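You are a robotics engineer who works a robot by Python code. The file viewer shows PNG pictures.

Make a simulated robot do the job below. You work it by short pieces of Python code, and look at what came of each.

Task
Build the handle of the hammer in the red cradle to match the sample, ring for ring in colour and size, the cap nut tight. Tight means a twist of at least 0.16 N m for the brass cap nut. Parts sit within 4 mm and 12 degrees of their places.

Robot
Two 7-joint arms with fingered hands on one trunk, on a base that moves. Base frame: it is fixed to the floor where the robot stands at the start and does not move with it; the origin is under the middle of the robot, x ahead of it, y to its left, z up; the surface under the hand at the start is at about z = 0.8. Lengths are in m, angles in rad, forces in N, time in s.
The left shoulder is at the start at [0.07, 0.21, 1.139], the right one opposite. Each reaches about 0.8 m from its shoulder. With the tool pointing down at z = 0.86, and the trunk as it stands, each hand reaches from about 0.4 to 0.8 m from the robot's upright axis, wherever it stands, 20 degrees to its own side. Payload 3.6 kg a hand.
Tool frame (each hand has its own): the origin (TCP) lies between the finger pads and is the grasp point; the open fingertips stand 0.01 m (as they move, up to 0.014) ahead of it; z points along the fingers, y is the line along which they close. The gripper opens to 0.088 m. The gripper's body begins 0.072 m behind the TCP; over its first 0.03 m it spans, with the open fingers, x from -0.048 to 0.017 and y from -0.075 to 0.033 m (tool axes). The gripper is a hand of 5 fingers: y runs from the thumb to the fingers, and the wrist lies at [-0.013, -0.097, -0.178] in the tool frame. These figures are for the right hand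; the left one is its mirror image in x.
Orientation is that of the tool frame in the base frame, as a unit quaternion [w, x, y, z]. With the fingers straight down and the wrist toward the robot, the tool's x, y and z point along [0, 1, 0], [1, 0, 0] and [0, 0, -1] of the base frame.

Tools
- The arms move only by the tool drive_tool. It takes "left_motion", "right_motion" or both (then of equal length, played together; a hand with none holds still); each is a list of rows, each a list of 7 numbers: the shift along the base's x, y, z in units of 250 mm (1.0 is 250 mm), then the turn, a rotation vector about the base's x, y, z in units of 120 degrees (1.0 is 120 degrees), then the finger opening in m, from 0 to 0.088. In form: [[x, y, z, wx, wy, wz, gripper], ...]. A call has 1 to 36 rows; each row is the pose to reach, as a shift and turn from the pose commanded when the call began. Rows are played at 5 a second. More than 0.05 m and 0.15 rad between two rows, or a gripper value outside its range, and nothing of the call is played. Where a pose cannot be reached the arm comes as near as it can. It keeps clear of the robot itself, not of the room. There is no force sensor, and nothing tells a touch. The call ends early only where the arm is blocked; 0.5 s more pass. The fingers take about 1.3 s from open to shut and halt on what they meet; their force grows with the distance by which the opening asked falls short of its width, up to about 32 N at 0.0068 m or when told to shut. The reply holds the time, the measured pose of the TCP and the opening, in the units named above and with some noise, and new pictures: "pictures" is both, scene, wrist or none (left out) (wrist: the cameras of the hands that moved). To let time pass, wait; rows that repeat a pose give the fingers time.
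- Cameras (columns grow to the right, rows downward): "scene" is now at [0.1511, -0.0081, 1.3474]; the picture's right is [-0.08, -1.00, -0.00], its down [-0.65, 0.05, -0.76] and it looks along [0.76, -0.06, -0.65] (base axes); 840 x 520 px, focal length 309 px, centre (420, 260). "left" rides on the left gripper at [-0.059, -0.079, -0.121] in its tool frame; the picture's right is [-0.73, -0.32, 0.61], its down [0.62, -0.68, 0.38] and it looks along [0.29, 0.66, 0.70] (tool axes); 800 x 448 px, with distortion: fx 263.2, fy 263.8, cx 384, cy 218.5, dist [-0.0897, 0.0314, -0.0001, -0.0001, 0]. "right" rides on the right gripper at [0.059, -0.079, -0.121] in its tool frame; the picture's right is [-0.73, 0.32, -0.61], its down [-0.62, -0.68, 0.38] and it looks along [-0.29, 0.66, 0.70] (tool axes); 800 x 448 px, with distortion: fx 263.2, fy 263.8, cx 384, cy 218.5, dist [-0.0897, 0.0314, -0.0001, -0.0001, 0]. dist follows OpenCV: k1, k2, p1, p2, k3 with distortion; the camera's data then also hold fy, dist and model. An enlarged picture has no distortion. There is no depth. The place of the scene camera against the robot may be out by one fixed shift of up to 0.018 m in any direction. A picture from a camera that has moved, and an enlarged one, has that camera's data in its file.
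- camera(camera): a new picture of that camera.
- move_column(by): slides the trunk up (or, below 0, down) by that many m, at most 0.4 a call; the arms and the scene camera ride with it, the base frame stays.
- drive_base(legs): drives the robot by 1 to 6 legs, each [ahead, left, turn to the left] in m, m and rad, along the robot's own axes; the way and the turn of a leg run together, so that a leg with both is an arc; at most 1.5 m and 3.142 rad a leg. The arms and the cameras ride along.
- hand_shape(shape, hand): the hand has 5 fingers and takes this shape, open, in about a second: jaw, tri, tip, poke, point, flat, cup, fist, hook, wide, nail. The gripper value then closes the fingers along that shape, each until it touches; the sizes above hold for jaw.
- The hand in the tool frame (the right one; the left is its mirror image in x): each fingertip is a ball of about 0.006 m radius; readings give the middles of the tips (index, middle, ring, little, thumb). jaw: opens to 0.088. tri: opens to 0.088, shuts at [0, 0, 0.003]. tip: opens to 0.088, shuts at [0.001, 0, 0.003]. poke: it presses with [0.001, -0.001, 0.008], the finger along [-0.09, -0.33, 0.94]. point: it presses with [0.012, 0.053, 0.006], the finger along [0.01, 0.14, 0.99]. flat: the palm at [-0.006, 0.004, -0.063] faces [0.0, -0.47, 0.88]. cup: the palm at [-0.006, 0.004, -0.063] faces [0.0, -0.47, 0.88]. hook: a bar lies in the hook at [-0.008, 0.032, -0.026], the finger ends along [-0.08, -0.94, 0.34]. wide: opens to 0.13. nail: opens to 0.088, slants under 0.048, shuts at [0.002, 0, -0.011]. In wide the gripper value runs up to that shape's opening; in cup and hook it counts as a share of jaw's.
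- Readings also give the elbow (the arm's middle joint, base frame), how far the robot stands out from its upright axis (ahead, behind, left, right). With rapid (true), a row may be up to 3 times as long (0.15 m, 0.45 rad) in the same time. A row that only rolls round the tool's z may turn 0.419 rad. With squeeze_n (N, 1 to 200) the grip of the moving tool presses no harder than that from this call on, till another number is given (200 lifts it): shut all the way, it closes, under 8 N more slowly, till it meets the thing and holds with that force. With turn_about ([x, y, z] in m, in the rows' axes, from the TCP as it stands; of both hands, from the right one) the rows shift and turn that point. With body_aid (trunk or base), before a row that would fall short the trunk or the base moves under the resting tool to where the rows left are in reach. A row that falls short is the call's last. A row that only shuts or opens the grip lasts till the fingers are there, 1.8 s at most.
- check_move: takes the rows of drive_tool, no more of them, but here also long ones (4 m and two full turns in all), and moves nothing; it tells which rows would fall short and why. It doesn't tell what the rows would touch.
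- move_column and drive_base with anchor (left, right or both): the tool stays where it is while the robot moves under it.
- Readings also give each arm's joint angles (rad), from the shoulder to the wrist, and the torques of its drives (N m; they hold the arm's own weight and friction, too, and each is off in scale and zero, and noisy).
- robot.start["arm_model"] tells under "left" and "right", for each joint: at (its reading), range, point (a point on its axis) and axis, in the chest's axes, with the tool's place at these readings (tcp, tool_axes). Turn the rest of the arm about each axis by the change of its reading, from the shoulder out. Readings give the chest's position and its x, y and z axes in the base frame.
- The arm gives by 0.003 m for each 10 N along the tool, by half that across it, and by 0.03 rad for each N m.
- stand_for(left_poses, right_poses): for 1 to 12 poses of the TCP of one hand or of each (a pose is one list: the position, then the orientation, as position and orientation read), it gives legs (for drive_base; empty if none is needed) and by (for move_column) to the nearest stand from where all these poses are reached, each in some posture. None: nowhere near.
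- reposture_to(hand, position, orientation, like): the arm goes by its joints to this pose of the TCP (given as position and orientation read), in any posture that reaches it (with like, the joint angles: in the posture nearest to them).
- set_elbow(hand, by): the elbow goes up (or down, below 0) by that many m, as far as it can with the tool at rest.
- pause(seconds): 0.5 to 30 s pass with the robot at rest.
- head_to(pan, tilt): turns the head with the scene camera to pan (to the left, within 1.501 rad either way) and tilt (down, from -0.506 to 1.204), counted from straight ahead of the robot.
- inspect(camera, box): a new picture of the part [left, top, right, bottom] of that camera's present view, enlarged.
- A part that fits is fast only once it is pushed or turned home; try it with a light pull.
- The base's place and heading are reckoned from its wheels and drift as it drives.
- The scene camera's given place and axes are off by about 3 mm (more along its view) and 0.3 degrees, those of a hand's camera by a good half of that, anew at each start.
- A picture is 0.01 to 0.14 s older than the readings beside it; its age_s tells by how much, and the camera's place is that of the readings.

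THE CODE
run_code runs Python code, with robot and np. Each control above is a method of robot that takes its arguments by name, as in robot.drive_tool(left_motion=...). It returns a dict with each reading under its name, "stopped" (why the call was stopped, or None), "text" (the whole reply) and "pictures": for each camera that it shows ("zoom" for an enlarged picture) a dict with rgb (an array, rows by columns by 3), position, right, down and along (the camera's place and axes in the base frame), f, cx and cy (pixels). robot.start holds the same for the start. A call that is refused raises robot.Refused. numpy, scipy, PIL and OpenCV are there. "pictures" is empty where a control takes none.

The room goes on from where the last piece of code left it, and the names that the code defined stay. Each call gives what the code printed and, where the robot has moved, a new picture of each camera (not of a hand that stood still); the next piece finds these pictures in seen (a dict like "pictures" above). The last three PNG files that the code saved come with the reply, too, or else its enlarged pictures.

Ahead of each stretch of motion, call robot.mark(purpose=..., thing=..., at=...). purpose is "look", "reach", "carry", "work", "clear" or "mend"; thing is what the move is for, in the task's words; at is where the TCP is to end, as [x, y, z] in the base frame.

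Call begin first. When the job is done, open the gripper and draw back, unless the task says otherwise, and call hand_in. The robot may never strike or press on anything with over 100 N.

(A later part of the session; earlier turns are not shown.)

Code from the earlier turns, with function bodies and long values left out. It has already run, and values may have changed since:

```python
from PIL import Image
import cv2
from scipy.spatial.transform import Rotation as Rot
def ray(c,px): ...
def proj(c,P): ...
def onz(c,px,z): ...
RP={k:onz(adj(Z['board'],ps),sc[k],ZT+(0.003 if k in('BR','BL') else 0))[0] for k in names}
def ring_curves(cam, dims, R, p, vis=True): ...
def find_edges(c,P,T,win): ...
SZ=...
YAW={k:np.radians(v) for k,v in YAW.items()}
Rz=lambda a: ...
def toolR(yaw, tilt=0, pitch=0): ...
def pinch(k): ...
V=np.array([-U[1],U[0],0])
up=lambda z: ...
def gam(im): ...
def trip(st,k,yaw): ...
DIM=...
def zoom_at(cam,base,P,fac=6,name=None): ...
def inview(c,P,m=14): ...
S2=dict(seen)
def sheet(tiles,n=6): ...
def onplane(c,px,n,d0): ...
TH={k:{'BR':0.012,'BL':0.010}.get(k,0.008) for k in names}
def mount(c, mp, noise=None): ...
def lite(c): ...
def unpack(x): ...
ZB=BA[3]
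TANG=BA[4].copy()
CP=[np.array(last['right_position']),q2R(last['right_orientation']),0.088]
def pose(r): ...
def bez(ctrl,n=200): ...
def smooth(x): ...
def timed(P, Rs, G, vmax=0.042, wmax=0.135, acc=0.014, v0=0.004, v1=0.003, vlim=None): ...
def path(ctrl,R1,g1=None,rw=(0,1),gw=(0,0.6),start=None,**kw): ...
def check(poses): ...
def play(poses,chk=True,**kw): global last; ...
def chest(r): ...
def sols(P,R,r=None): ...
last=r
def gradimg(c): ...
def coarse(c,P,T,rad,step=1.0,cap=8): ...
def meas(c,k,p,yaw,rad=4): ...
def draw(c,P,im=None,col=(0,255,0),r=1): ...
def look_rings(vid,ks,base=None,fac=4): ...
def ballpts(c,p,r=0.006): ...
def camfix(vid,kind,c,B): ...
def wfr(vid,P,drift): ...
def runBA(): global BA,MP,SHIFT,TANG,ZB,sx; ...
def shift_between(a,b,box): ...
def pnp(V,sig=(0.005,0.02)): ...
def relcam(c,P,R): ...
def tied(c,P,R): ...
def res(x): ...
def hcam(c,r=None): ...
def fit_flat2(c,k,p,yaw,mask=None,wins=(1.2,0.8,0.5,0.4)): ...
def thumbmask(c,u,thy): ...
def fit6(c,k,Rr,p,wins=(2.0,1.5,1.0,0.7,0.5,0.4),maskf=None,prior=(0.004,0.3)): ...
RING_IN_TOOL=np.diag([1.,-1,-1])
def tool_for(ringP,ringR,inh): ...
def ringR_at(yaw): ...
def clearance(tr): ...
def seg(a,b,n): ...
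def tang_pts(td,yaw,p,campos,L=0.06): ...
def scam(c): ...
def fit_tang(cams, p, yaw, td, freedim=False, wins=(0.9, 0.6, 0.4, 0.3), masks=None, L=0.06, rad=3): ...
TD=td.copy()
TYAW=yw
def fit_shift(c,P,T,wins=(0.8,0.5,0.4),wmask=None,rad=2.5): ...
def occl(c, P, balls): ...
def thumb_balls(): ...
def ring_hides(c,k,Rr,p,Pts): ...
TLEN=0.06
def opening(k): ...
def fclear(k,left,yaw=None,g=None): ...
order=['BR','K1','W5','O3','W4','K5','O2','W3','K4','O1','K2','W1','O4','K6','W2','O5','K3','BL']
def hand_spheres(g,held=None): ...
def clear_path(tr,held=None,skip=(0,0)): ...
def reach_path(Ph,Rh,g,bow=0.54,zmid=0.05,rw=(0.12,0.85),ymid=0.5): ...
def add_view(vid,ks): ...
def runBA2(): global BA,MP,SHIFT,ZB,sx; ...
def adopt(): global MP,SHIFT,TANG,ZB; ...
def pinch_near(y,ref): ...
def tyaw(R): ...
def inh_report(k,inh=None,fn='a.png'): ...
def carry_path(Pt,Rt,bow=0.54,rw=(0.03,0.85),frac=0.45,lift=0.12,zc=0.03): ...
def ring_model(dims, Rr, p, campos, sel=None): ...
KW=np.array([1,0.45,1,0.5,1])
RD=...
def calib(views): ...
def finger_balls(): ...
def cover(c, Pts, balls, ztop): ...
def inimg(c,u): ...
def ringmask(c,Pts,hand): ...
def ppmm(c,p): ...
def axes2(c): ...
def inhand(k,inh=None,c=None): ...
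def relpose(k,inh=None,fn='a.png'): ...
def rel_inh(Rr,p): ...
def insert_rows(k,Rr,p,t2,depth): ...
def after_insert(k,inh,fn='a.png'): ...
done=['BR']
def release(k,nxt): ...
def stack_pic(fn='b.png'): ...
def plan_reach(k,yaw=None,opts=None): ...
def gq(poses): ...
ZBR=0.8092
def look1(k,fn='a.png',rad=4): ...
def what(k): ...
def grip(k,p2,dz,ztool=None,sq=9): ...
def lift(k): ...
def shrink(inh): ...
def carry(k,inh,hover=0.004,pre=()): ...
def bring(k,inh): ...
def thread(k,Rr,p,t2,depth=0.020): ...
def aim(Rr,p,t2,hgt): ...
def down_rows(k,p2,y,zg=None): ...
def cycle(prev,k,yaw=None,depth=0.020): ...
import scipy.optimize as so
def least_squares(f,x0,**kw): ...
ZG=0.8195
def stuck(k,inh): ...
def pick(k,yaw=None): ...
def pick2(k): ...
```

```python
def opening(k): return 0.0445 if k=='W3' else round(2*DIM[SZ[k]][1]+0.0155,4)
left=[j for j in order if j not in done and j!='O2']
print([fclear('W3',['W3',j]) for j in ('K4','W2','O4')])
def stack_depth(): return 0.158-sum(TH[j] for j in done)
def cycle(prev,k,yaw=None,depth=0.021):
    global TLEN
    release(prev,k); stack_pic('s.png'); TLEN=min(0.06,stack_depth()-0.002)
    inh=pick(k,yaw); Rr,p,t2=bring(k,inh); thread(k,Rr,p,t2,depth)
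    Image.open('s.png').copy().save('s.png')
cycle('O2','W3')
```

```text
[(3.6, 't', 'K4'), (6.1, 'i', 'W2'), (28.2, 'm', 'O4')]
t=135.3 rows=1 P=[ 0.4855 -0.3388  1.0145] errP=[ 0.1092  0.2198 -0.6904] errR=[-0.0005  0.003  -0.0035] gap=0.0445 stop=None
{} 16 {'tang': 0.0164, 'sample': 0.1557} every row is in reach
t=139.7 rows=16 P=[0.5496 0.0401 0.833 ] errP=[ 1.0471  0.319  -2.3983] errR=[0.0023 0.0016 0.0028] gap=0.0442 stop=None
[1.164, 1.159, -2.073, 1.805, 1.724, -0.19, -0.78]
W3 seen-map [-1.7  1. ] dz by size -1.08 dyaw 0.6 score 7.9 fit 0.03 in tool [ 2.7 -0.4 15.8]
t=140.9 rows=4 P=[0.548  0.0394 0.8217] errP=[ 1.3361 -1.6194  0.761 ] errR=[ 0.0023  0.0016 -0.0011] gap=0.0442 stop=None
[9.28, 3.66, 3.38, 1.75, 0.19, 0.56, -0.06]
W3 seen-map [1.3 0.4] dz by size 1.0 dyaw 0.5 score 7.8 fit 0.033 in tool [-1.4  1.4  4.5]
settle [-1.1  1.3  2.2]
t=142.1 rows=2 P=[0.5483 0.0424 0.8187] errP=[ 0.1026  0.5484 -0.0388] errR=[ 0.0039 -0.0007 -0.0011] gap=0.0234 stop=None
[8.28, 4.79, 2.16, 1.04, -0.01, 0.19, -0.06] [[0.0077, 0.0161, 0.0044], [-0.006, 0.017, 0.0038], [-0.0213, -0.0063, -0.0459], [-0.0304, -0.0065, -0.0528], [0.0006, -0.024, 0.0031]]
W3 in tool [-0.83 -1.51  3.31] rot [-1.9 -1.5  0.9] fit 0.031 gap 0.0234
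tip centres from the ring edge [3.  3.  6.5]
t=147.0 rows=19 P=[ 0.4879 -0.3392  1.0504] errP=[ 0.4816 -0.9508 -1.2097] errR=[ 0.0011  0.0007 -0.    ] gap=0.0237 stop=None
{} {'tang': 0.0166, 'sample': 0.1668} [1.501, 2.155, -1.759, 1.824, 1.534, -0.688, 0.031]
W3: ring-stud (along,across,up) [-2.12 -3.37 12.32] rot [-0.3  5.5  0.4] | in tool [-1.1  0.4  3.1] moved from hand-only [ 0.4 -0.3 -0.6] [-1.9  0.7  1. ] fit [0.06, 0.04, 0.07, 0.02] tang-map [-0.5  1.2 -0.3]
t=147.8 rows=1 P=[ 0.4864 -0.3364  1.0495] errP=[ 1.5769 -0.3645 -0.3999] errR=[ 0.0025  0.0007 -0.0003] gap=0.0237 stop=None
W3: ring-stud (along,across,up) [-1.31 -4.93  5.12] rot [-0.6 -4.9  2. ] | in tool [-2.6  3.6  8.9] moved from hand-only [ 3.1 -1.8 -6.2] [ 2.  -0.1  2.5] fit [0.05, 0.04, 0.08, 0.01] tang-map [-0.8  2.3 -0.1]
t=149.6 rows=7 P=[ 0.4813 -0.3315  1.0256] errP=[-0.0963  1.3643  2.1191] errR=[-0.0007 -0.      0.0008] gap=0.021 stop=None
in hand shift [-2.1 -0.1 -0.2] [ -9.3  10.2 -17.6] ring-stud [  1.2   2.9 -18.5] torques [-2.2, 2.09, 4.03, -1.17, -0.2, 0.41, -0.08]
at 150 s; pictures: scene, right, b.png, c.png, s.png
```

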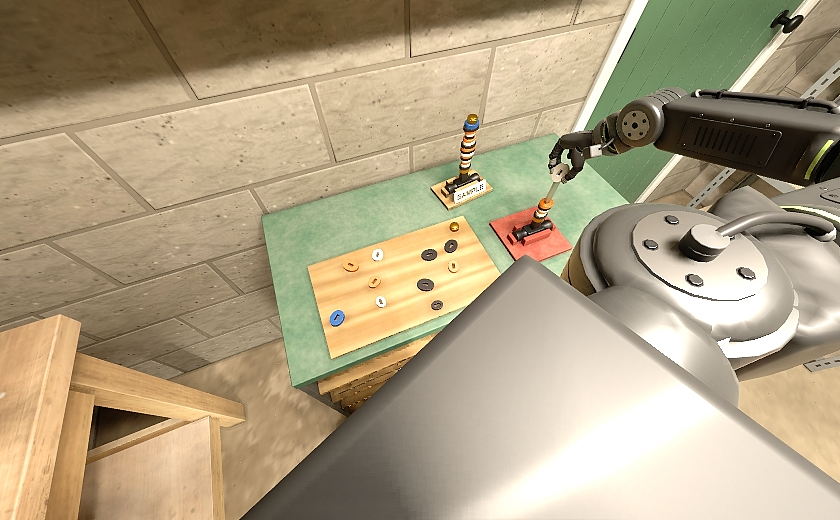

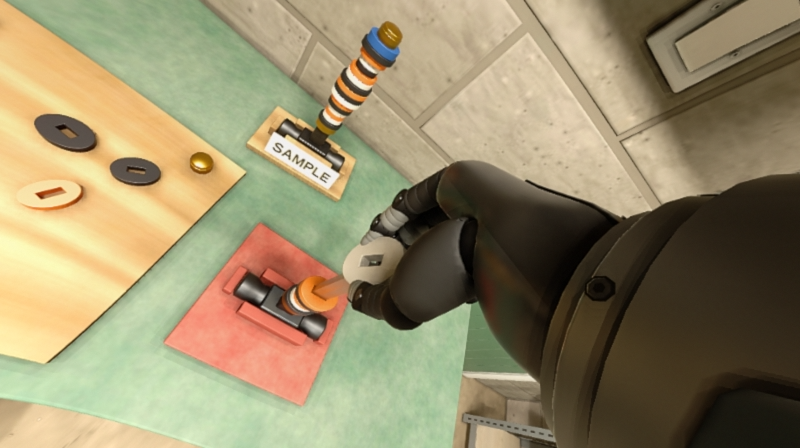

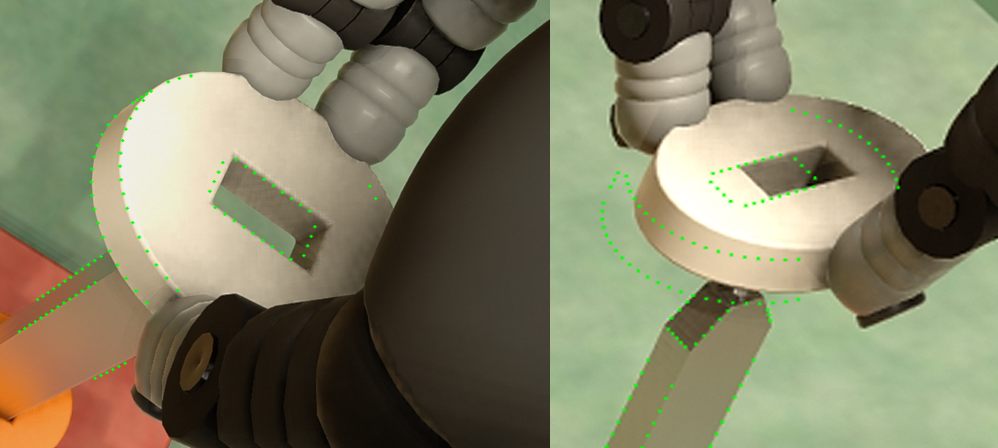

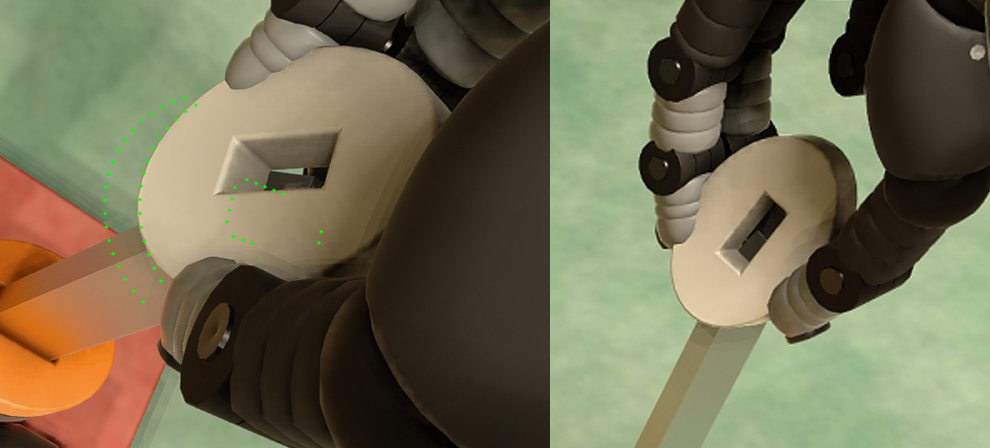

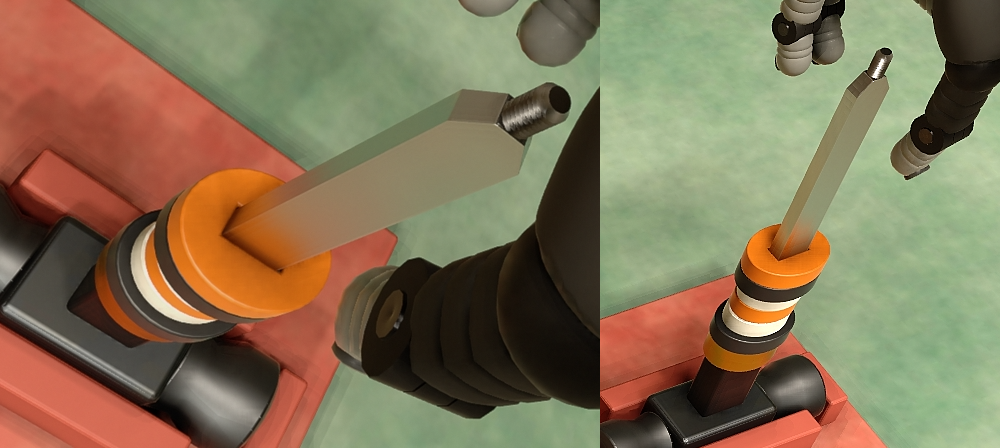

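```python
print(last['right_fingertips'],last['right_finger_gap'],last['right_joint torques'],last['right_joint angles'])
P,R=pose(last)
cH=hcam(zoom_at('right',hcam(robot.camera(camera='right')['pictures']['right']),P-up(0.002),5))
cS=scam(zoom_at('scene',scam(robot.camera(camera='scene')['pictures']['scene']),TANG-up(0.008),14))
Image.fromarray(cH['rgb']).save('a.png')
Pt_,Tt=tang_pts(TD,TYAW,TANG,cS['position'],0.05)
Image.fromarray(draw(cS,Pt_)).save('b.png')
```

```text
[[0.007, 0.0143, 0.0023], [-0.0077, 0.0106, 0.0008], [-0.0207, -0.0044, -0.055], [-0.0312, -0.0045, -0.0583], [0.0008, -0.0162, 0.001]] 0.021 [-2.2, 2.09, 4.03, -1.17, -0.2, 0.41, -0.08] [1.461, 2.145, -1.829, 1.841, 1.463, -0.597, 0.145]
at 150 s; pictures: a.png, b.png
```

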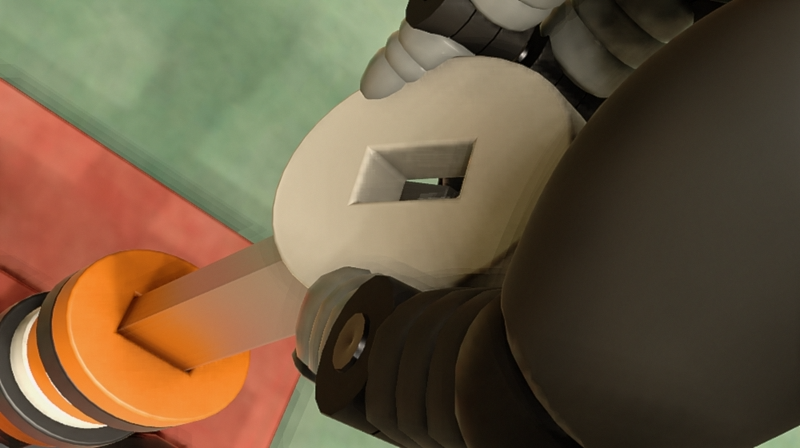

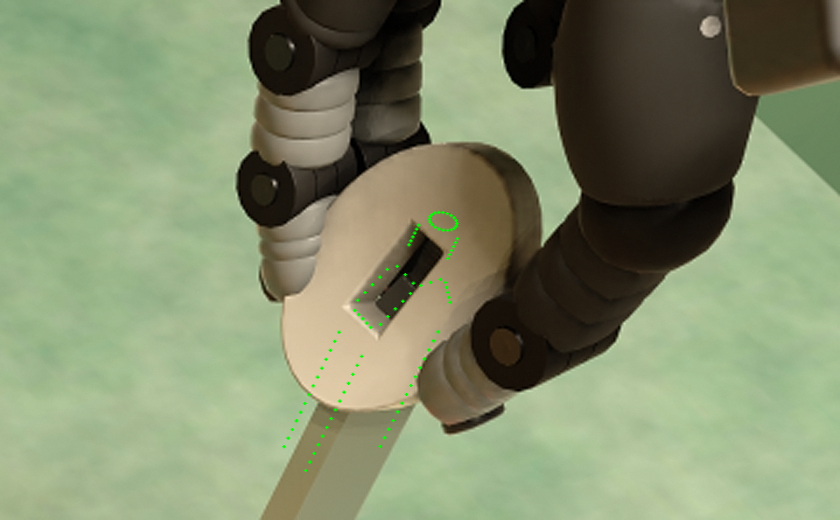

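```python
cor=np.array([[1,-1,0],[-1,-1,0],[-1,1,0],[1,1,0]])*[0.0082,0.0042,0]
uH=np.array([(368,146),(477,139),(461,196),(349,205)]); uS=np.array([(343,305),(413,221),(444,252),(378,339)])
R0=R@Rot.from_rotvec([0,-0.9,0]).as_matrix()@RING_IN_TOOL
def f(x):
    Q=cor@(Rot.from_rotvec(x[3:6]).as_matrix()@R0).T+P+x[:3]
    return np.r_[(proj(cH,Q)-uH).ravel()/2,(proj(cS,Q+axes2(cS)@x[6:])-uS).ravel()/1.5,x[6:]/0.002]
s=least_squares(f,np.zeros(8),x_scale=[1e-3]*3+[.05]*3+[1e-3]*2); x=s.x
Rr=Rot.from_rotvec(x[3:6]).as_matrix()@R0; p=P+x[:3]; print(s.cost,x[6:]*1000)
print('in tool',R.T@(p-P)*1000,np.degrees(Rot.from_matrix(R.T@Rr@RING_IN_TOOL).as_rotvec()),'tilt',np.degrees(np.arccos(Rr[2,2])))
Rr2,p2_,e,Pm,_=inhand('W3',rel_inh(Rr,p),cH); print('edge fit',R.T@(p2_-P)*1000,np.degrees(Rot.from_matrix(R.T@Rr2@RING_IN_TOOL).as_rotvec()),e)
Image.fromarray(draw(cH,Pm)).save('a.png')
print('stud in ring frame',Rr2.T@(TANG-p2_)*1000)
Pt_,Tt=tang_pts(TD,TYAW,TANG-up(0.0),cS['position'],0.07); m=ring_hides(cS,'W3',Rr2,p2_+axes2(cS)@x[6:],proj(cS,Pt_))*inimg(cS,proj(cS,Pt_)); print('tang',axes2(cS).T@fit_shift(cS,Pt_,Tt,wmask=m,rad=4)[0]*1000)
now=robot.camera(camera='scene')['pictures']['scene']
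for nm,box in dict(cradle=(495,225,545,255),sample=(455,108,490,200),board=(410,220,470,290)).items(): print(nm,shift_between(S2['scene']['rgb'],now['rgb'],box))
```

```text
16.635028371596537 [ 2.2765 -1.5167]
in tool [ 2.9478  4.4024 -0.7917] [ -3.5672 -70.2985  -2.738 ] tilt 69.25337108378534
edge fit [ 4.7243  1.2623 -5.2594] [ -8.4125 -68.6789  -9.8356] 0.02385035138890903
stud in ring frame [-8.2265 -2.6425 -8.5462]
tang [0.5487 2.9514]
cradle (array([-0.36, -0.23], dtype=float32), 0.965)
sample (array([-0.29,  0.1 ], dtype=float32), 0.972)
board (array([-0.21, -0.01], dtype=float32), 0.925)
at 150 s; pictures: a.png
```

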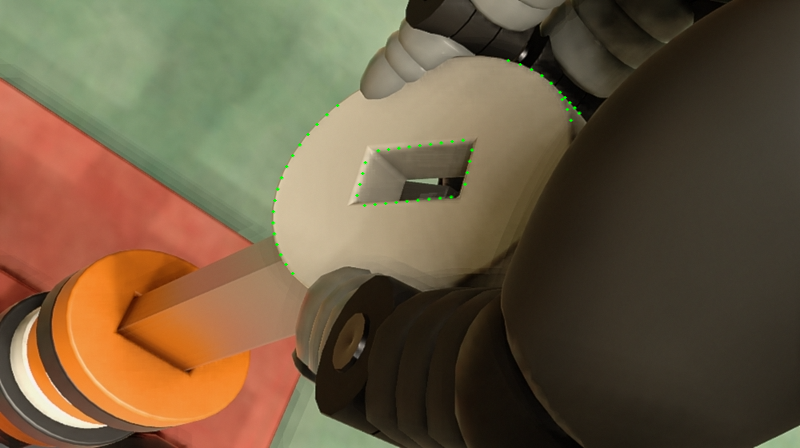

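```python
INHt=rel_inh(Rr2,p2_)
Rs=toolR(np.radians(10))@Rot.from_rotvec([0,np.radians(36),0]).as_matrix()
E=ring_curves(None,DIM['L'],0,0)[0]; EE=np.vstack([E,E-[0,0,0.008]])@INHt[0].T+INHt[1]
tipsT=np.array(last['right_fingertips'])
print('ring low end below TCP',-(EE@Rs.T)[:,2].min(),'tips',-(tipsT@Rs.T)[:,2]+0.006,'ring tilt',np.degrees(np.arccos((Rs@INHt[0])[2,2])))
C,rad=hand_spheres(0.022); print('hand low',np.round(-(C@Rs.T)[:,2]+rad,3))
Pset=np.array([0.605,-0.005,ZBR+0.033])
P0=CP[0].copy()
head=[(P0+up(z),CP[1],0.0) for z in (0.003,0.009,0.018)]
keep=list(CP); CP[0]=head[-1][0]
tr=head+path([CP[0]+up(0.04),CP[0]+V*0.12+up(0.06),np.array([0.58,-0.1,1.0]),Pset+up(0.08),Pset+up(0.03),Pset],Rs,rw=(0.25,0.9),vmax=0.035,acc=0.01,v0=0.008); CP[:]=keep
print(len(tr),clear_path(tr,skip=(3,0)),check(tr+[(Pset-up(0.022),Rs,0.0)]))
robot.mark(purpose='mend',thing='ring 8, large white, tipped in the fingers',at=[float(x) for x in Pset])
r=play(tr); print(r['right_fingertips'],r['right_joint angles'])
Rr,p,e,Pm,cH=inhand('W3',INHt); P,R=pose(last); Image.fromarray(draw(cH,Pm)).save('a.png')
print('in tool',R.T@(p-P)*1000,np.degrees(Rot.from_matrix(R.T@Rr@RING_IN_TOOL).as_rotvec()),e)
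cS=scam(zoom_at('scene',scam(robot.camera(camera='scene')['pictures']['scene']),P,10,'b'))
```

```text
ring low end below TCP 0.011162212697936361 tips [ 0.0037  0.0112 -0.0263 -0.0228  0.0063] ring tilt 34.455651612447234
hand low [ 0.005 -0.006 -0.019 -0.037  0.014  0.002 -0.011 -0.028  0.01   0.    -0.011 -0.026 -0.018 -0.016 -0.008 -0.008 -0.035 -0.051 -0.081 -0.108]
19 {'tang': 0.0021, 'sample': 0.1512} (True, 'every row is in reach')
t=154.3 rows=19 P=[ 0.6057 -0.0017  0.8424] errP=[0.7 3.3 0.2] errR=[0.0006 0.0023 0.0018] gap=0.0155 stop=None
[[0.0085, 0.0131, 0.0041], [-0.0079, 0.0096, 0.0022], [-0.0207, -0.0044, -0.055], [-0.0312, -0.0045, -0.0583], [0.0013, -0.0167, 0.002]] [0.351, 1.187, -1.105, 1.555, -0.637, 0.236, 2.436]
in tool [ 3.5894  0.6113 -6.5063] [ -7.5028 -60.5509 -11.9262] 0.0346954811954309
at 154 s; pictures: scene, right, a.png, b.png
```

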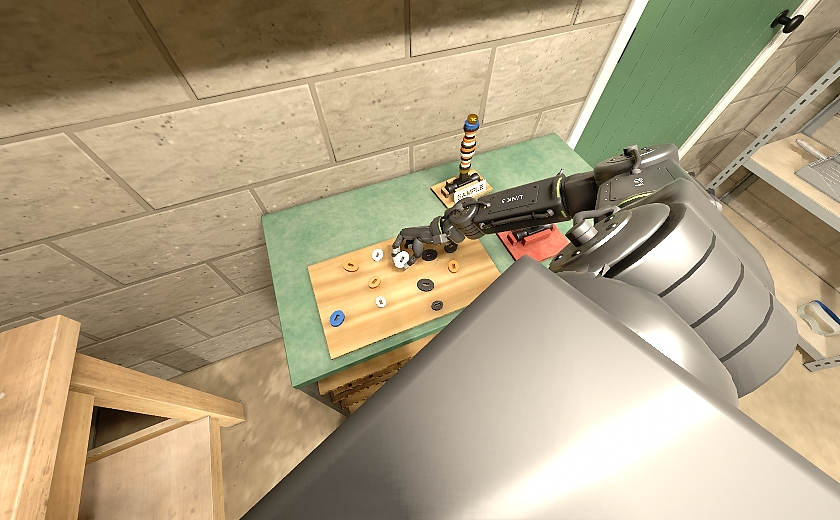

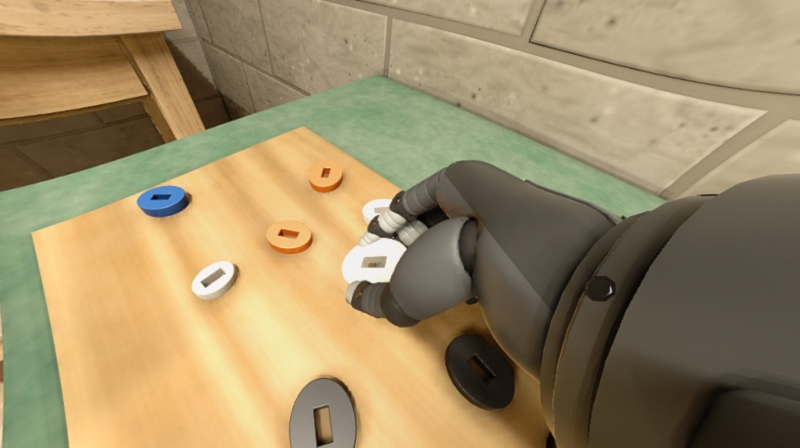

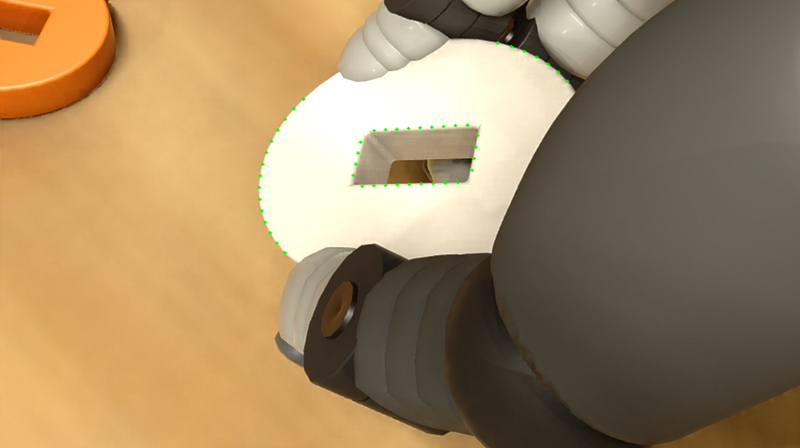

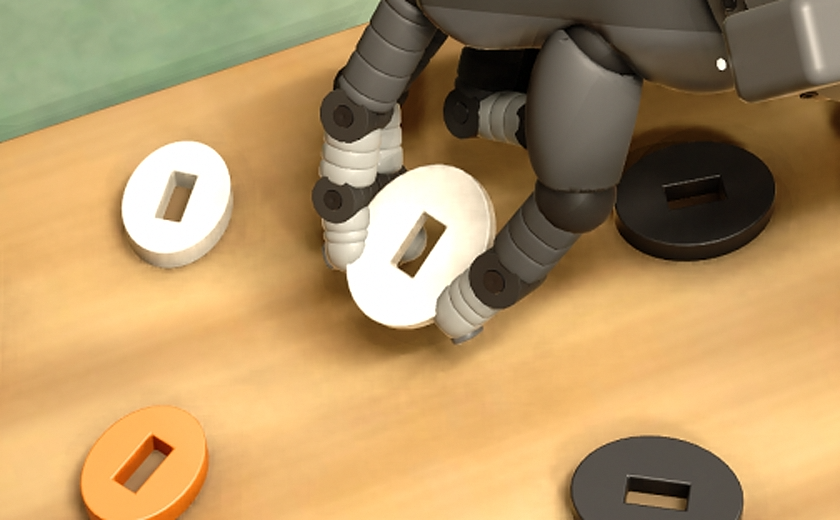

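```python
Pl=CP[0].copy(); Pl[2]=ZBR+0.0135
tr=path([Pl],CP[1],vmax=0.007,acc=0.003,v0=0.004,v1=0.001)+[(Pl,CP[1],0.052)]
r=play(tr,pictures='both'); print(r['right_fingertips'],r['right_joint torques'])
P,R=pose(last)
cH=hcam(zoom_at('right',hcam(robot.camera(camera='right')['pictures']['right']),P-up(0.005),4,'a'))
cS=scam(zoom_at('scene',scam(robot.camera(camera='scene')['pictures']['scene']),P,10,'b'))
```

```text
t=156.7 rows=5 P=[ 0.6044 -0.0033  0.8234] errP=[-0.6  1.7  0.7] errR=[ 0.0009 -0.0004  0.001 ] gap=0.0521 stop=None
[[0.0076, 0.0328, 0.0031], [-0.008, 0.0312, 0.0029], [-0.0213, -0.006, -0.0478], [-0.0306, -0.0077, -0.0532], [-0.0001, -0.0331, 0.0025]] [7.89, 9.75, 3.66, 2.3, 0.19, 0.22, -0.04]
at 157 s; pictures: scene, right, a.png, b.png
```

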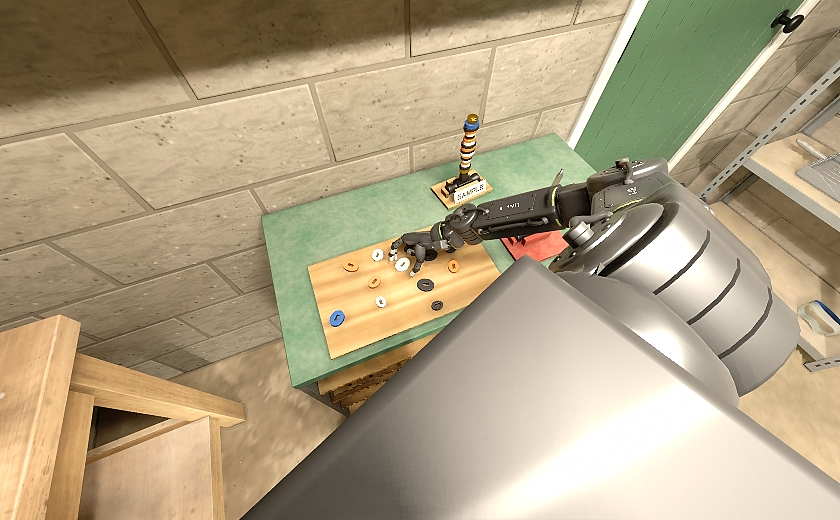

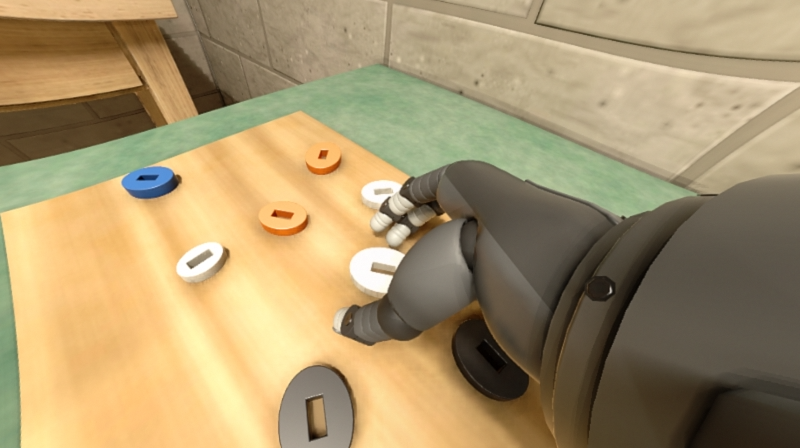

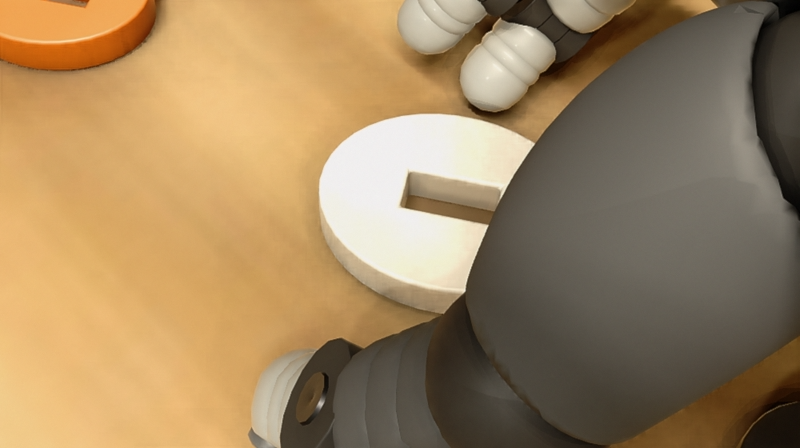

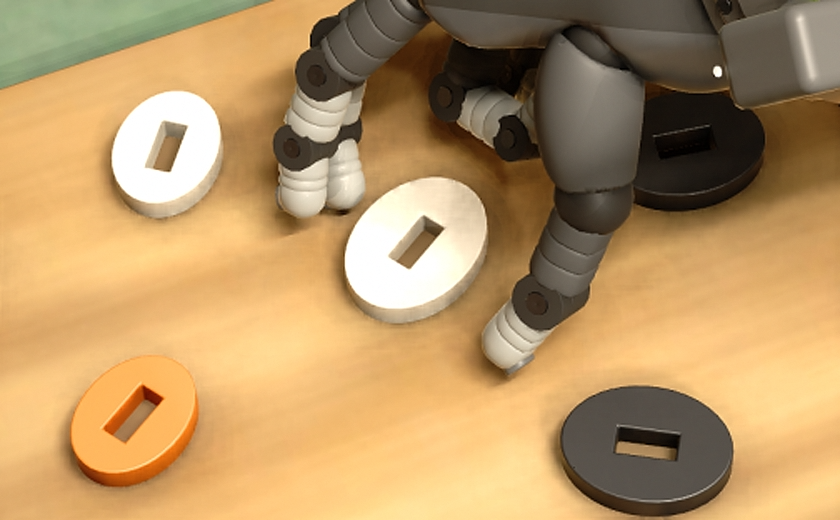

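```python
offs=[]
for j in ('W1','O4','K4'):
    Pm,T,sel,kind=ring_model(RD[SZ[j]],Rz(YAW[j]),np.r_[RP[j][:2],ZBR+0.008],cS['position']); offs.append(fit_shift(cS,Pm,T,rad=5)[0])
o=np.mean(offs,0); print(np.array(offs)*1000)
q=onz(cS,[(417,242),(390,259),(426,216),(444,230),(408,269)],ZBR+0.008+o[2])-o
yw=np.arctan2(*((q[1]+q[4]-q[2]-q[3])[[1,0]])); print(q[0],np.degrees(yw))
pp,yy=fit_flat2(cS,'W3',q[0]+o,yw); RP['W3']=pp-o; YAW['W3']=(yy+np.pi/2)%np.pi-np.pi/2; print(RP['W3'],np.degrees(YAW['W3']),np.degrees(pinch('W3')))
def lock(c,Pts,T,m,tol=0.35):
    # share of model points that have a clear edge within tol mm
    ppm=ppmm(c,Pts.mean(0)); e,n,st=find_edges(c,Pts,T,max(2,0.8*ppm)); d=np.abs(((e-proj(c,Pts))*n).sum(1))/ppm
    return round(float((((d<tol)&(st>4))[m>0]).mean()),2) if (m>0).any() else 0
def coarse2(c,P,T,rad,step,sig,cap=6):
    gx,gy=gradimg(c); u=proj(c,P); t=proj(c,P+T*1e-4)-u; t/=np.linalg.norm(t,axis=1)[:,None]; n=np.c_[-t[:,1],t[:,0]]
    s=np.arange(-rad,rad+0.1,step); D=np.array(np.meshgrid(s,s)).reshape(2,-1).T
    q=np.floor(u[None]+D[:,None]).astype(int); H,W=gx.shape[:2]; q[...,0]=q[...,0].clip(0,W-1); q[...,1]=q[...,1].clip(0,H-1)
    a=gx[q[...,1],q[...,0]]*n[None,:,0,None]+gy[q[...,1],q[...,0]]*n[None,:,1,None]
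    sc_=np.minimum(np.linalg.norm(a,axis=2),cap).mean(1); return D[(sc_-0.15*(D**2).sum(1)/sig**2).argmax()]
def inhand(k,inh=None,c=None,zprior=None):
    P,R=pose(last)
    if c is None: c=hcam(zoom_at('right',hcam(robot.camera(camera='right')['pictures']['right']),P-up(0.006),5))
    if inh is None: inh=(RING_IN_TOOL,np.array([0,0,0.010-TH[k]]))
    zprior=inh[1][2] if zprior is None else zprior
    R0,p0=R@inh[0],P+R@inh[1]; dims=RD[SZ[k]]; ppm=ppmm(c,p0)
    Pm,T,sel,kind=ring_model(dims,R0,p0,c['position']); m=ringmask(c,Pm,True)>0
    D=coarse2(c,Pm[m],T[m],3.5*ppm,ppm/5,2*ppm); d=ray(c,proj(c,p0)[0]+D)[0]; t=((p0-c['position'])@R[:,2])/(d@R[:,2])
    x=np.r_[c['position']+d*t-p0,0,0,0]; RR=lambda y:Rot.from_rotvec(y[3:6]).as_matrix()@R0
    for w in (1.5,1.0,0.7,0.5,0.4):
        Pm,T,sel,kind=ring_model(dims,RR(x),p0+x[:3],c['position']); e,n,st=find_edges(c,Pm,T,w*ppm); wt=np.sqrt(np.clip(st/20,0,1))*KW[kind]*ringmask(c,Pm,True)
        s=least_squares(lambda y:np.r_[((proj(c,ring_model(dims,RR(y),p0+y[:3],c['position'],sel)[0])-e)*n).sum(1)*wt/ppm,0.3*((p0+y[:3]-P)@R[:,2]-zprior)/0.001,0.3*y[3:]/0.1],x,loss='soft_l1',f_scale=0.1,x_scale=[1e-3]*3+[.05]*3); x=s.x
    Pm,T,sel,kind=ring_model(dims,RR(x),p0+x[:3],c['position']); m=ringmask(c,Pm,True)
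    return RR(x),p0+x[:3],lock(c,Pm,T,m*(kind!=1)*(kind!=3)),Pm[m>0],c
def relpose(k,inh=None,fn='a.png',cams=None):
    global QUAL,CAMS
    P,R=pose(last); thy=last['right_fingertips'][4][1]; dims=RD[SZ[k]]
    zp=0.010-TH[k]+(0.001 if TH[k]>0.009 else 0)
    R0,p0,e0,Pm,cH=inhand(k,None if inh is None else (shrink(inh)[0],np.r_[inh[1][:2],zp]),cams and cams[0])
    cS=cams[1] if cams else scam(zoom_at('scene',scam(robot.camera(camera='scene')['pictures']['scene']),TANG+up(0.002),10)); CAMS=(cH,cS)
    def tmask(c,Pt_,Rr,p):
        u=proj(c,Pt_); m=ring_hides(c,k,Rr,p,u)*inimg(c,u)
        return m*(thumbmask(c,u,thy) if c is cH else cover(c,Pt_,thumb_balls(),0))
    pS=ppmm(cS,p0); pH=ppmm(cH,TANG)
    Ps,Ts,sel,kind=ring_model(dims,R0,p0,cS['position']); m=ringmask(cS,Ps,False)>0
    oR=coarse2(cS,Ps[m],Ts[m],7*pS,1,4*pS)/pS/1000
    Pt_,Tt=tang_pts(TD,TYAW,TANG,cS['position'],TLEN); m=tmask(cS,Pt_,R0,p0)>0
    oT=coarse2(cS,Pt_[m],Tt[m],7*pS,1,4*pS)/pS/1000
    Pt_,Tt=tang_pts(TD,TYAW,TANG,cH['position'],TLEN); m=tmask(cH,Pt_,R0,p0)>0
    oH=coarse2(cH,Pt_[m],Tt[m],2.5*pH,pH/6,1.0*pH)/pH/1000 if m.sum()>5 else np.zeros(2)
    dT=axes2(cH)@oH; off=oT-axes2(cS).T@dT
    x=np.r_[0,0,0,0,0,0,dT,off]; extra=oR-off; RR=lambda y:Rot.from_rotvec(y[3:6]).as_matrix()@R0
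    sh=lambda y,c:axes2(cS)@y[9:11] if c is cS else 0
    for it,w in enumerate((0.9,0.9,0.7,0.5,0.45)):
        E=[]
        for c in (cH,cS):
            ex=axes2(cS)@extra if (c is cS and it==0) else 0
            ppm=ppmm(c,p0); Pm,T,sel,kind=ring_model(dims,RR(x),p0+x[:3]+sh(x,c)+ex,c['position']); e,n,st=find_edges(c,Pm,T,max(2,w*ppm)); wt=np.sqrt(np.clip(st/20,0,1))*KW[kind]*ringmask(c,Pm-sh(x,c)-ex,c is cH)
            Pt_,Tt=tang_pts(TD,TYAW,TANG+x[6:9]+sh(x,c),c['position'],TLEN); e2,n2,st2=find_edges(c,Pt_,Tt,max(2,0.5*ppm)); wt2=np.sqrt(np.clip(st2/15,0,1))*tmask(c,Pt_,RR(x),p0+x[:3]+sh(x,c)+ex)
            E.append((c,ppm,sel,e,n,wt,e2,n2,wt2,Pm,Pt_,T,Tt,kind))
        def parts(y):
            o=[]
            for c,ppm,sel,e,n,wt,e2,n2,wt2,*_ in E:
                o.append(((proj(c,ring_model(dims,RR(y),p0+y[:3]+sh(y,c),c['position'],sel)[0])-e)*n).sum(1)*wt/ppm)
                o.append(((proj(c,tang_pts(TD,TYAW,TANG+y[6:9]+sh(y,c),c['position'],TLEN)[0])-e2)*n2).sum(1)*wt2/ppm)
            return o
        s=least_squares(lambda y:np.r_[np.concatenate(parts(y)),0.3*((p0+y[:3]-P)@R[:,2]-zp)/0.001,0.3*y[3:6]/0.1,0.3*y[6:9]/0.0007,0.3*y[9:]/0.002],x,loss='linear' if it==0 else 'soft_l1',f_scale=0.1,x_scale=[1e-3]*3+[.05]*3+[1e-3]*5); x=s.x
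    Rr=RR(x); p=p0+x[:3]; t2=TANG+x[6:9]; q=[]
    for c,ppm,sel,e,n,wt,e2,n2,wt2,Pm,Pt_,T,Tt,kind in E: q+=[lock(c,Pm,T,(wt>0)*(kind!=1)*(kind!=3)),lock(c,Pt_,Tt,wt2>0)]
    QUAL=q; rel=Rz(TYAW).T@(p-t2); rot=np.degrees(Rot.from_matrix(Rz(TYAW).T@Rr).as_rotvec())
    print(f"{k}: ring-stud (along,across,up) {np.round(rel*1000,2)} rot {np.round(rot,1)} | in tool {np.round(R.T@(p-P)*1000,1)} moved from hand-only {np.round(x[:3]*1000,1)} {np.round(np.degrees(x[3:6]),1)} lock {q} tang-map {np.round(x[6:9]*1000,1)}")
    if fn:
        ims=[draw(e_[0],np.vstack([e_[9][e_[5]>0],e_[10][e_[8]>0]]),r=1 if e_[0] is cH else 0.5) for e_ in E]
        Image.fromarray(np.hstack([ims[0][:,100:700],cv2.resize(ims[1][110:410,270:570],(448,448),interpolation=cv2.INTER_CUBIC)])).save(fn)
    return Rr,p,t2
def opening(k): return round(2*DIM[SZ[k]][1]+0.0155,4)
k='W3'; Ph=np.r_[RP[k][:2],ZB+0.028]
tr=gq(path([CP[0]+up(0.016),Ph+up(0.006),Ph],toolR(pinch(k)),opening(k),rw=(0.1,1),gw=(0.3,0.8),vmax=0.02,acc=0.008))
print(len(tr),fclear(k,[j for j in order if j not in done]),np.round([p for p,_,_ in tr],3))
robot.mark(purpose='mend',thing='ring 8, large white, gripped anew',at=[float(x) for x in RP[k]])
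r=play(tr); INH=pick2(k)
```

```text
[[-0.0079  0.559  -0.2209]
 [-0.017   0.4248 -0.1735]
 [ 0.1125  0.5234 -0.1452]]
[ 0.6118 -0.0073  0.8172] 107.59252659047769
[ 0.612  -0.0071  0.8172] -72.3925579508958 17.607442049104186
7 (19.6, 'i', 'W1') [[ 0.606 -0.005  0.83 ]
 [ 0.607 -0.006  0.835]
 [ 0.608 -0.006  0.837]
 [ 0.61  -0.006  0.839]
 [ 0.611 -0.007  0.839]
 [ 0.612 -0.007  0.838]
 [ 0.612 -0.007  0.836]]
t=158.8 rows=7 P=[ 0.6118 -0.007   0.8389] errP=[-0.1849  0.1299  2.5017] errR=[-0.      0.      0.0009] gap=0.0472 stop=None
W3 seen-map [ 0.1 -0.4] dz by size 0.3 dyaw 1.2 score 7.6 fit 0.027 in tool [-0.6  0.2 21.7]
t=160.2 rows=4 P=[ 0.6119 -0.0049  0.8192] errP=[-0.6649  2.5073  1.201 ] errR=[-0.0021  0.004  -0.0017] gap=0.0472 stop=None
[10.8, 2.36, 2.92, 0.92, -0.29, -0.05, 0.01]
W3 seen-map [-0.1 -0. ] dz by size 0.03 dyaw 1.0 score 7.4 fit 0.031 in tool [-2.1 -0.7  2. ]
settle [-1.7 -0.3  0.2]
t=162.2 rows=2 P=[ 0.6134 -0.0085  0.8181] errP=[0.5931 0.6326 0.2881] errR=[-0.0021  0.004  -0.0017] gap=0.0266 stop=None
[11.24, 2.1, 2.89, 0.93, -0.19, -0.01, -0.02] [[0.0073, 0.0176, 0.0032], [-0.0076, 0.0179, 0.0031], [-0.0211, -0.0059, -0.0507], [-0.0304, -0.0072, -0.0565], [-0.0003, -0.0202, 0.0021]]
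W3 in tool [0.72 0.75 2.24] rot [-0.7 -0.9  2.4] fit 1.0 gap 0.0266
tip centres from the ring edge [1.7 2.5 5. ]
at 162 s; pictures: scene, right, a.png
```

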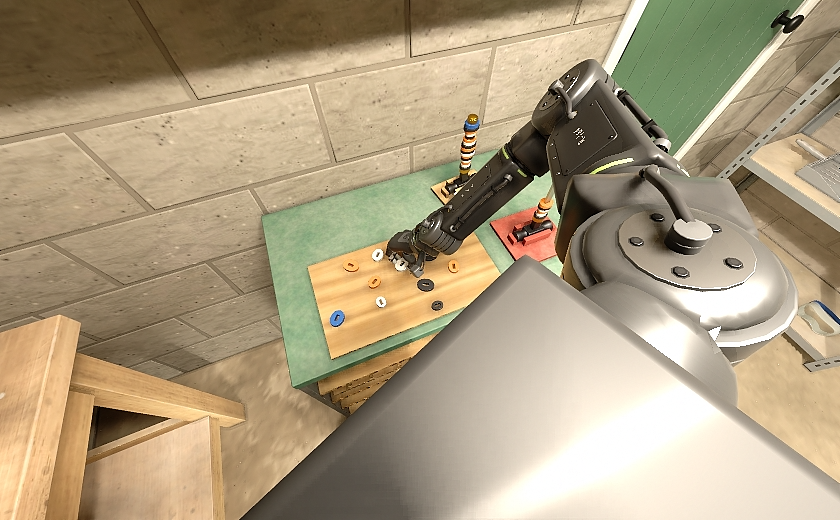

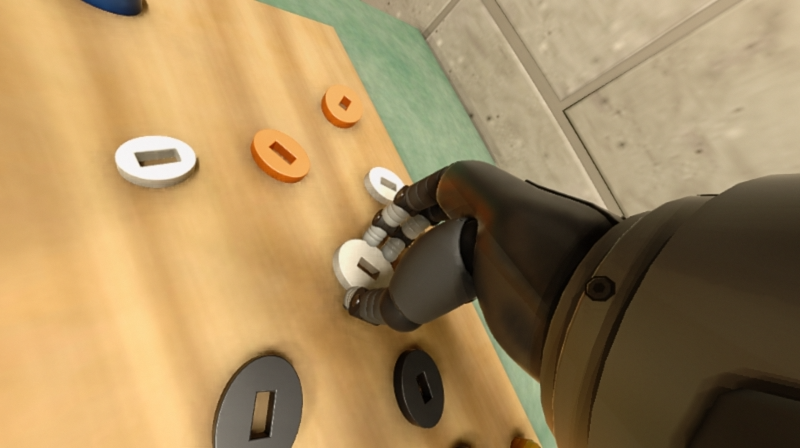

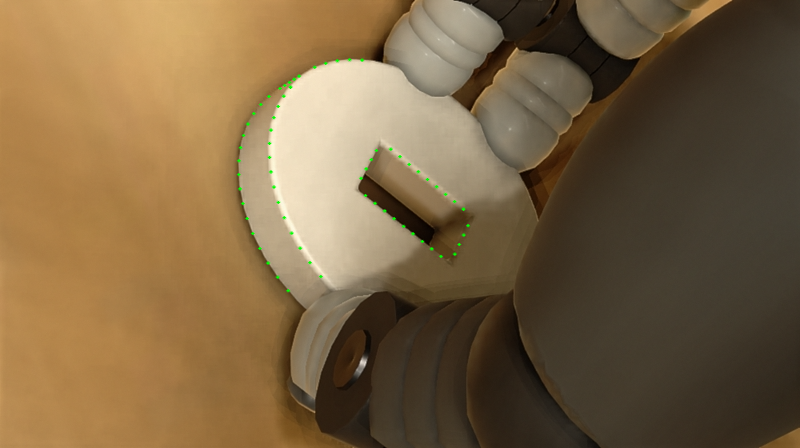

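```python
carry.__defaults__=(0.0065,())
Rr,p,t2=bring(k,INH)
```

```text
t=166.3 rows=16 P=[ 0.4827 -0.3394  1.0527] errP=[-2.1272 -0.2139  0.6571] errR=[-0.0025 -0.0026 -0.0019] gap=0.026 stop=None
{} {'tang': 0.0185, 'sample': 0.1508} [1.618, 2.19, -1.801, 1.843, 1.484, -0.747, 0.016]
W3: ring-stud (along,across,up) [-1.09  1.51 15.71] rot [ 1.  -1.   1.7] | in tool [-0.   0.8  2.2] moved from hand-only [-0.3  0.3  0.6] [2.  0.7 2. ] lock [0.92, 1.0, 0.92, 0.99] tang-map [-0.5 -0.3 -0.6]
at 166 s; pictures: scene, right, b.png
```

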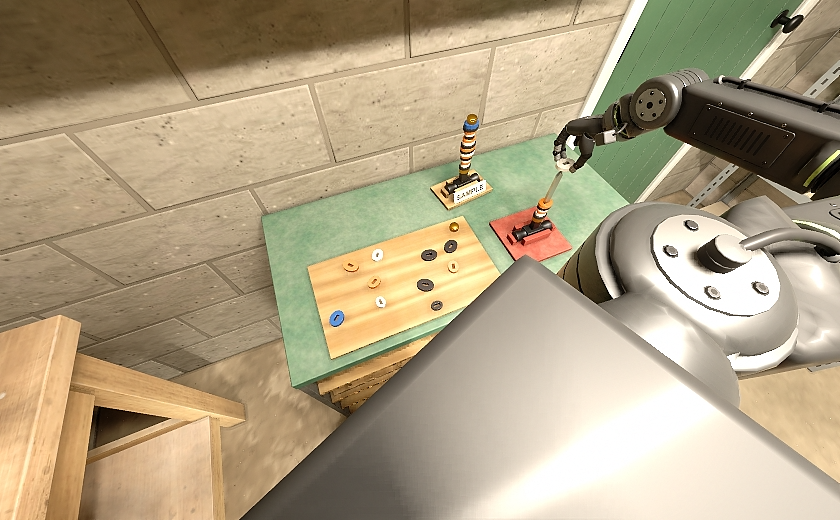

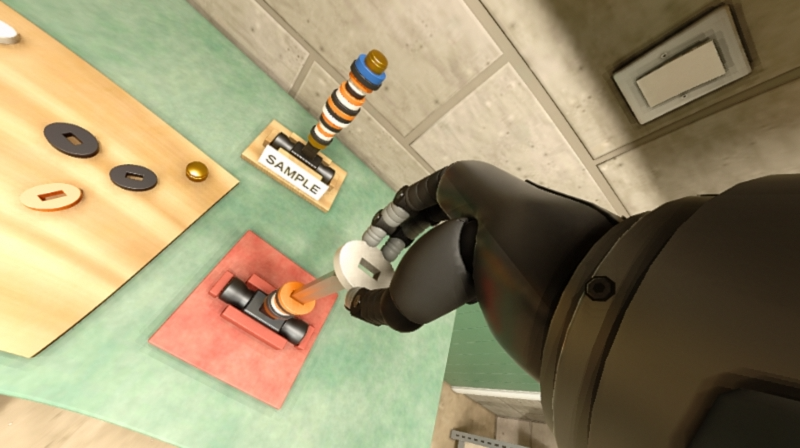

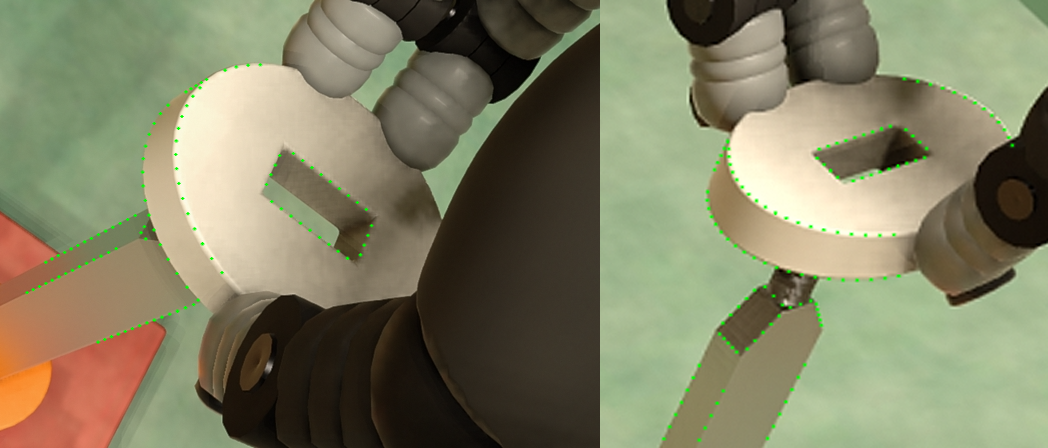

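```python
def sane(k,Rr,p,t2):
    rel=Rz(TYAW).T@(p-t2); rot=Rot.from_matrix(Rz(TYAW).T@Rr).magnitude(); P,R=pose(last); zt=(p-P)@R[:,2]
    assert min(QUAL)>0.7,'poor lock'
    assert abs(rel[0])<0.005 and abs(rel[1])<0.005 and rot<0.15 and rel[2]>TH[k]+0.0005 and abs(zt-(0.010-TH[k]))<0.0028,'far off'
    return rel,rot
def insert_rows(k,Rr,p,t2,depth):
    h0=(p-t2)[2]; hs=[min(TH[k]+0.0035,h0-0.001)]
    for st_ in [0.002,0.0025,0.003,0.004,0.005,0.005,0.006,0.006,0.006]:
        if hs[-1]-st_>-depth+0.002: hs.append(hs[-1]-st_)
    hs.append(-depth)
    return [aim(Rr,p,t2,h)+(0.0,) for h in hs]
def thread(k,Rr,p,t2,depth=0.021):
    rel,rot=sane(k,Rr,p,t2)
    if abs(rel[1])>0.0026 or rot>0.1:
        inh=rel_inh(Rr,p); play([aim(Rr,p,t2,TH[k]+0.004)+(0.0,)]); Rr,p,t2=relpose(k,inh,'b.png'); rel,rot=sane(k,Rr,p,t2); assert abs(rel[1])<0.0026
    inh=rel_inh(Rr,p); play(insert_rows(k,Rr,p,t2,depth)); Rr,p=after_insert(k,inh,'c.png')
    return Rr,p
thread(k,Rr,p,t2)
```

```text
t=168.7 rows=9 P=[ 0.4874 -0.3384  1.0172] errP=[1.709  0.1216 1.6188] errR=[ 0.0004  0.0002 -0.0031] gap=0.0265 stop=None
in hand shift [ 0.3 -0.2  0.1] [-2.7 -3.2  0.6] ring-stud [  1.   -2.2 -20.4] torques [-1.51, -0.11, 4.79, 1.29, 0.06, 0.88, 0.03]
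at 169 s; pictures: scene, right, c.png
```

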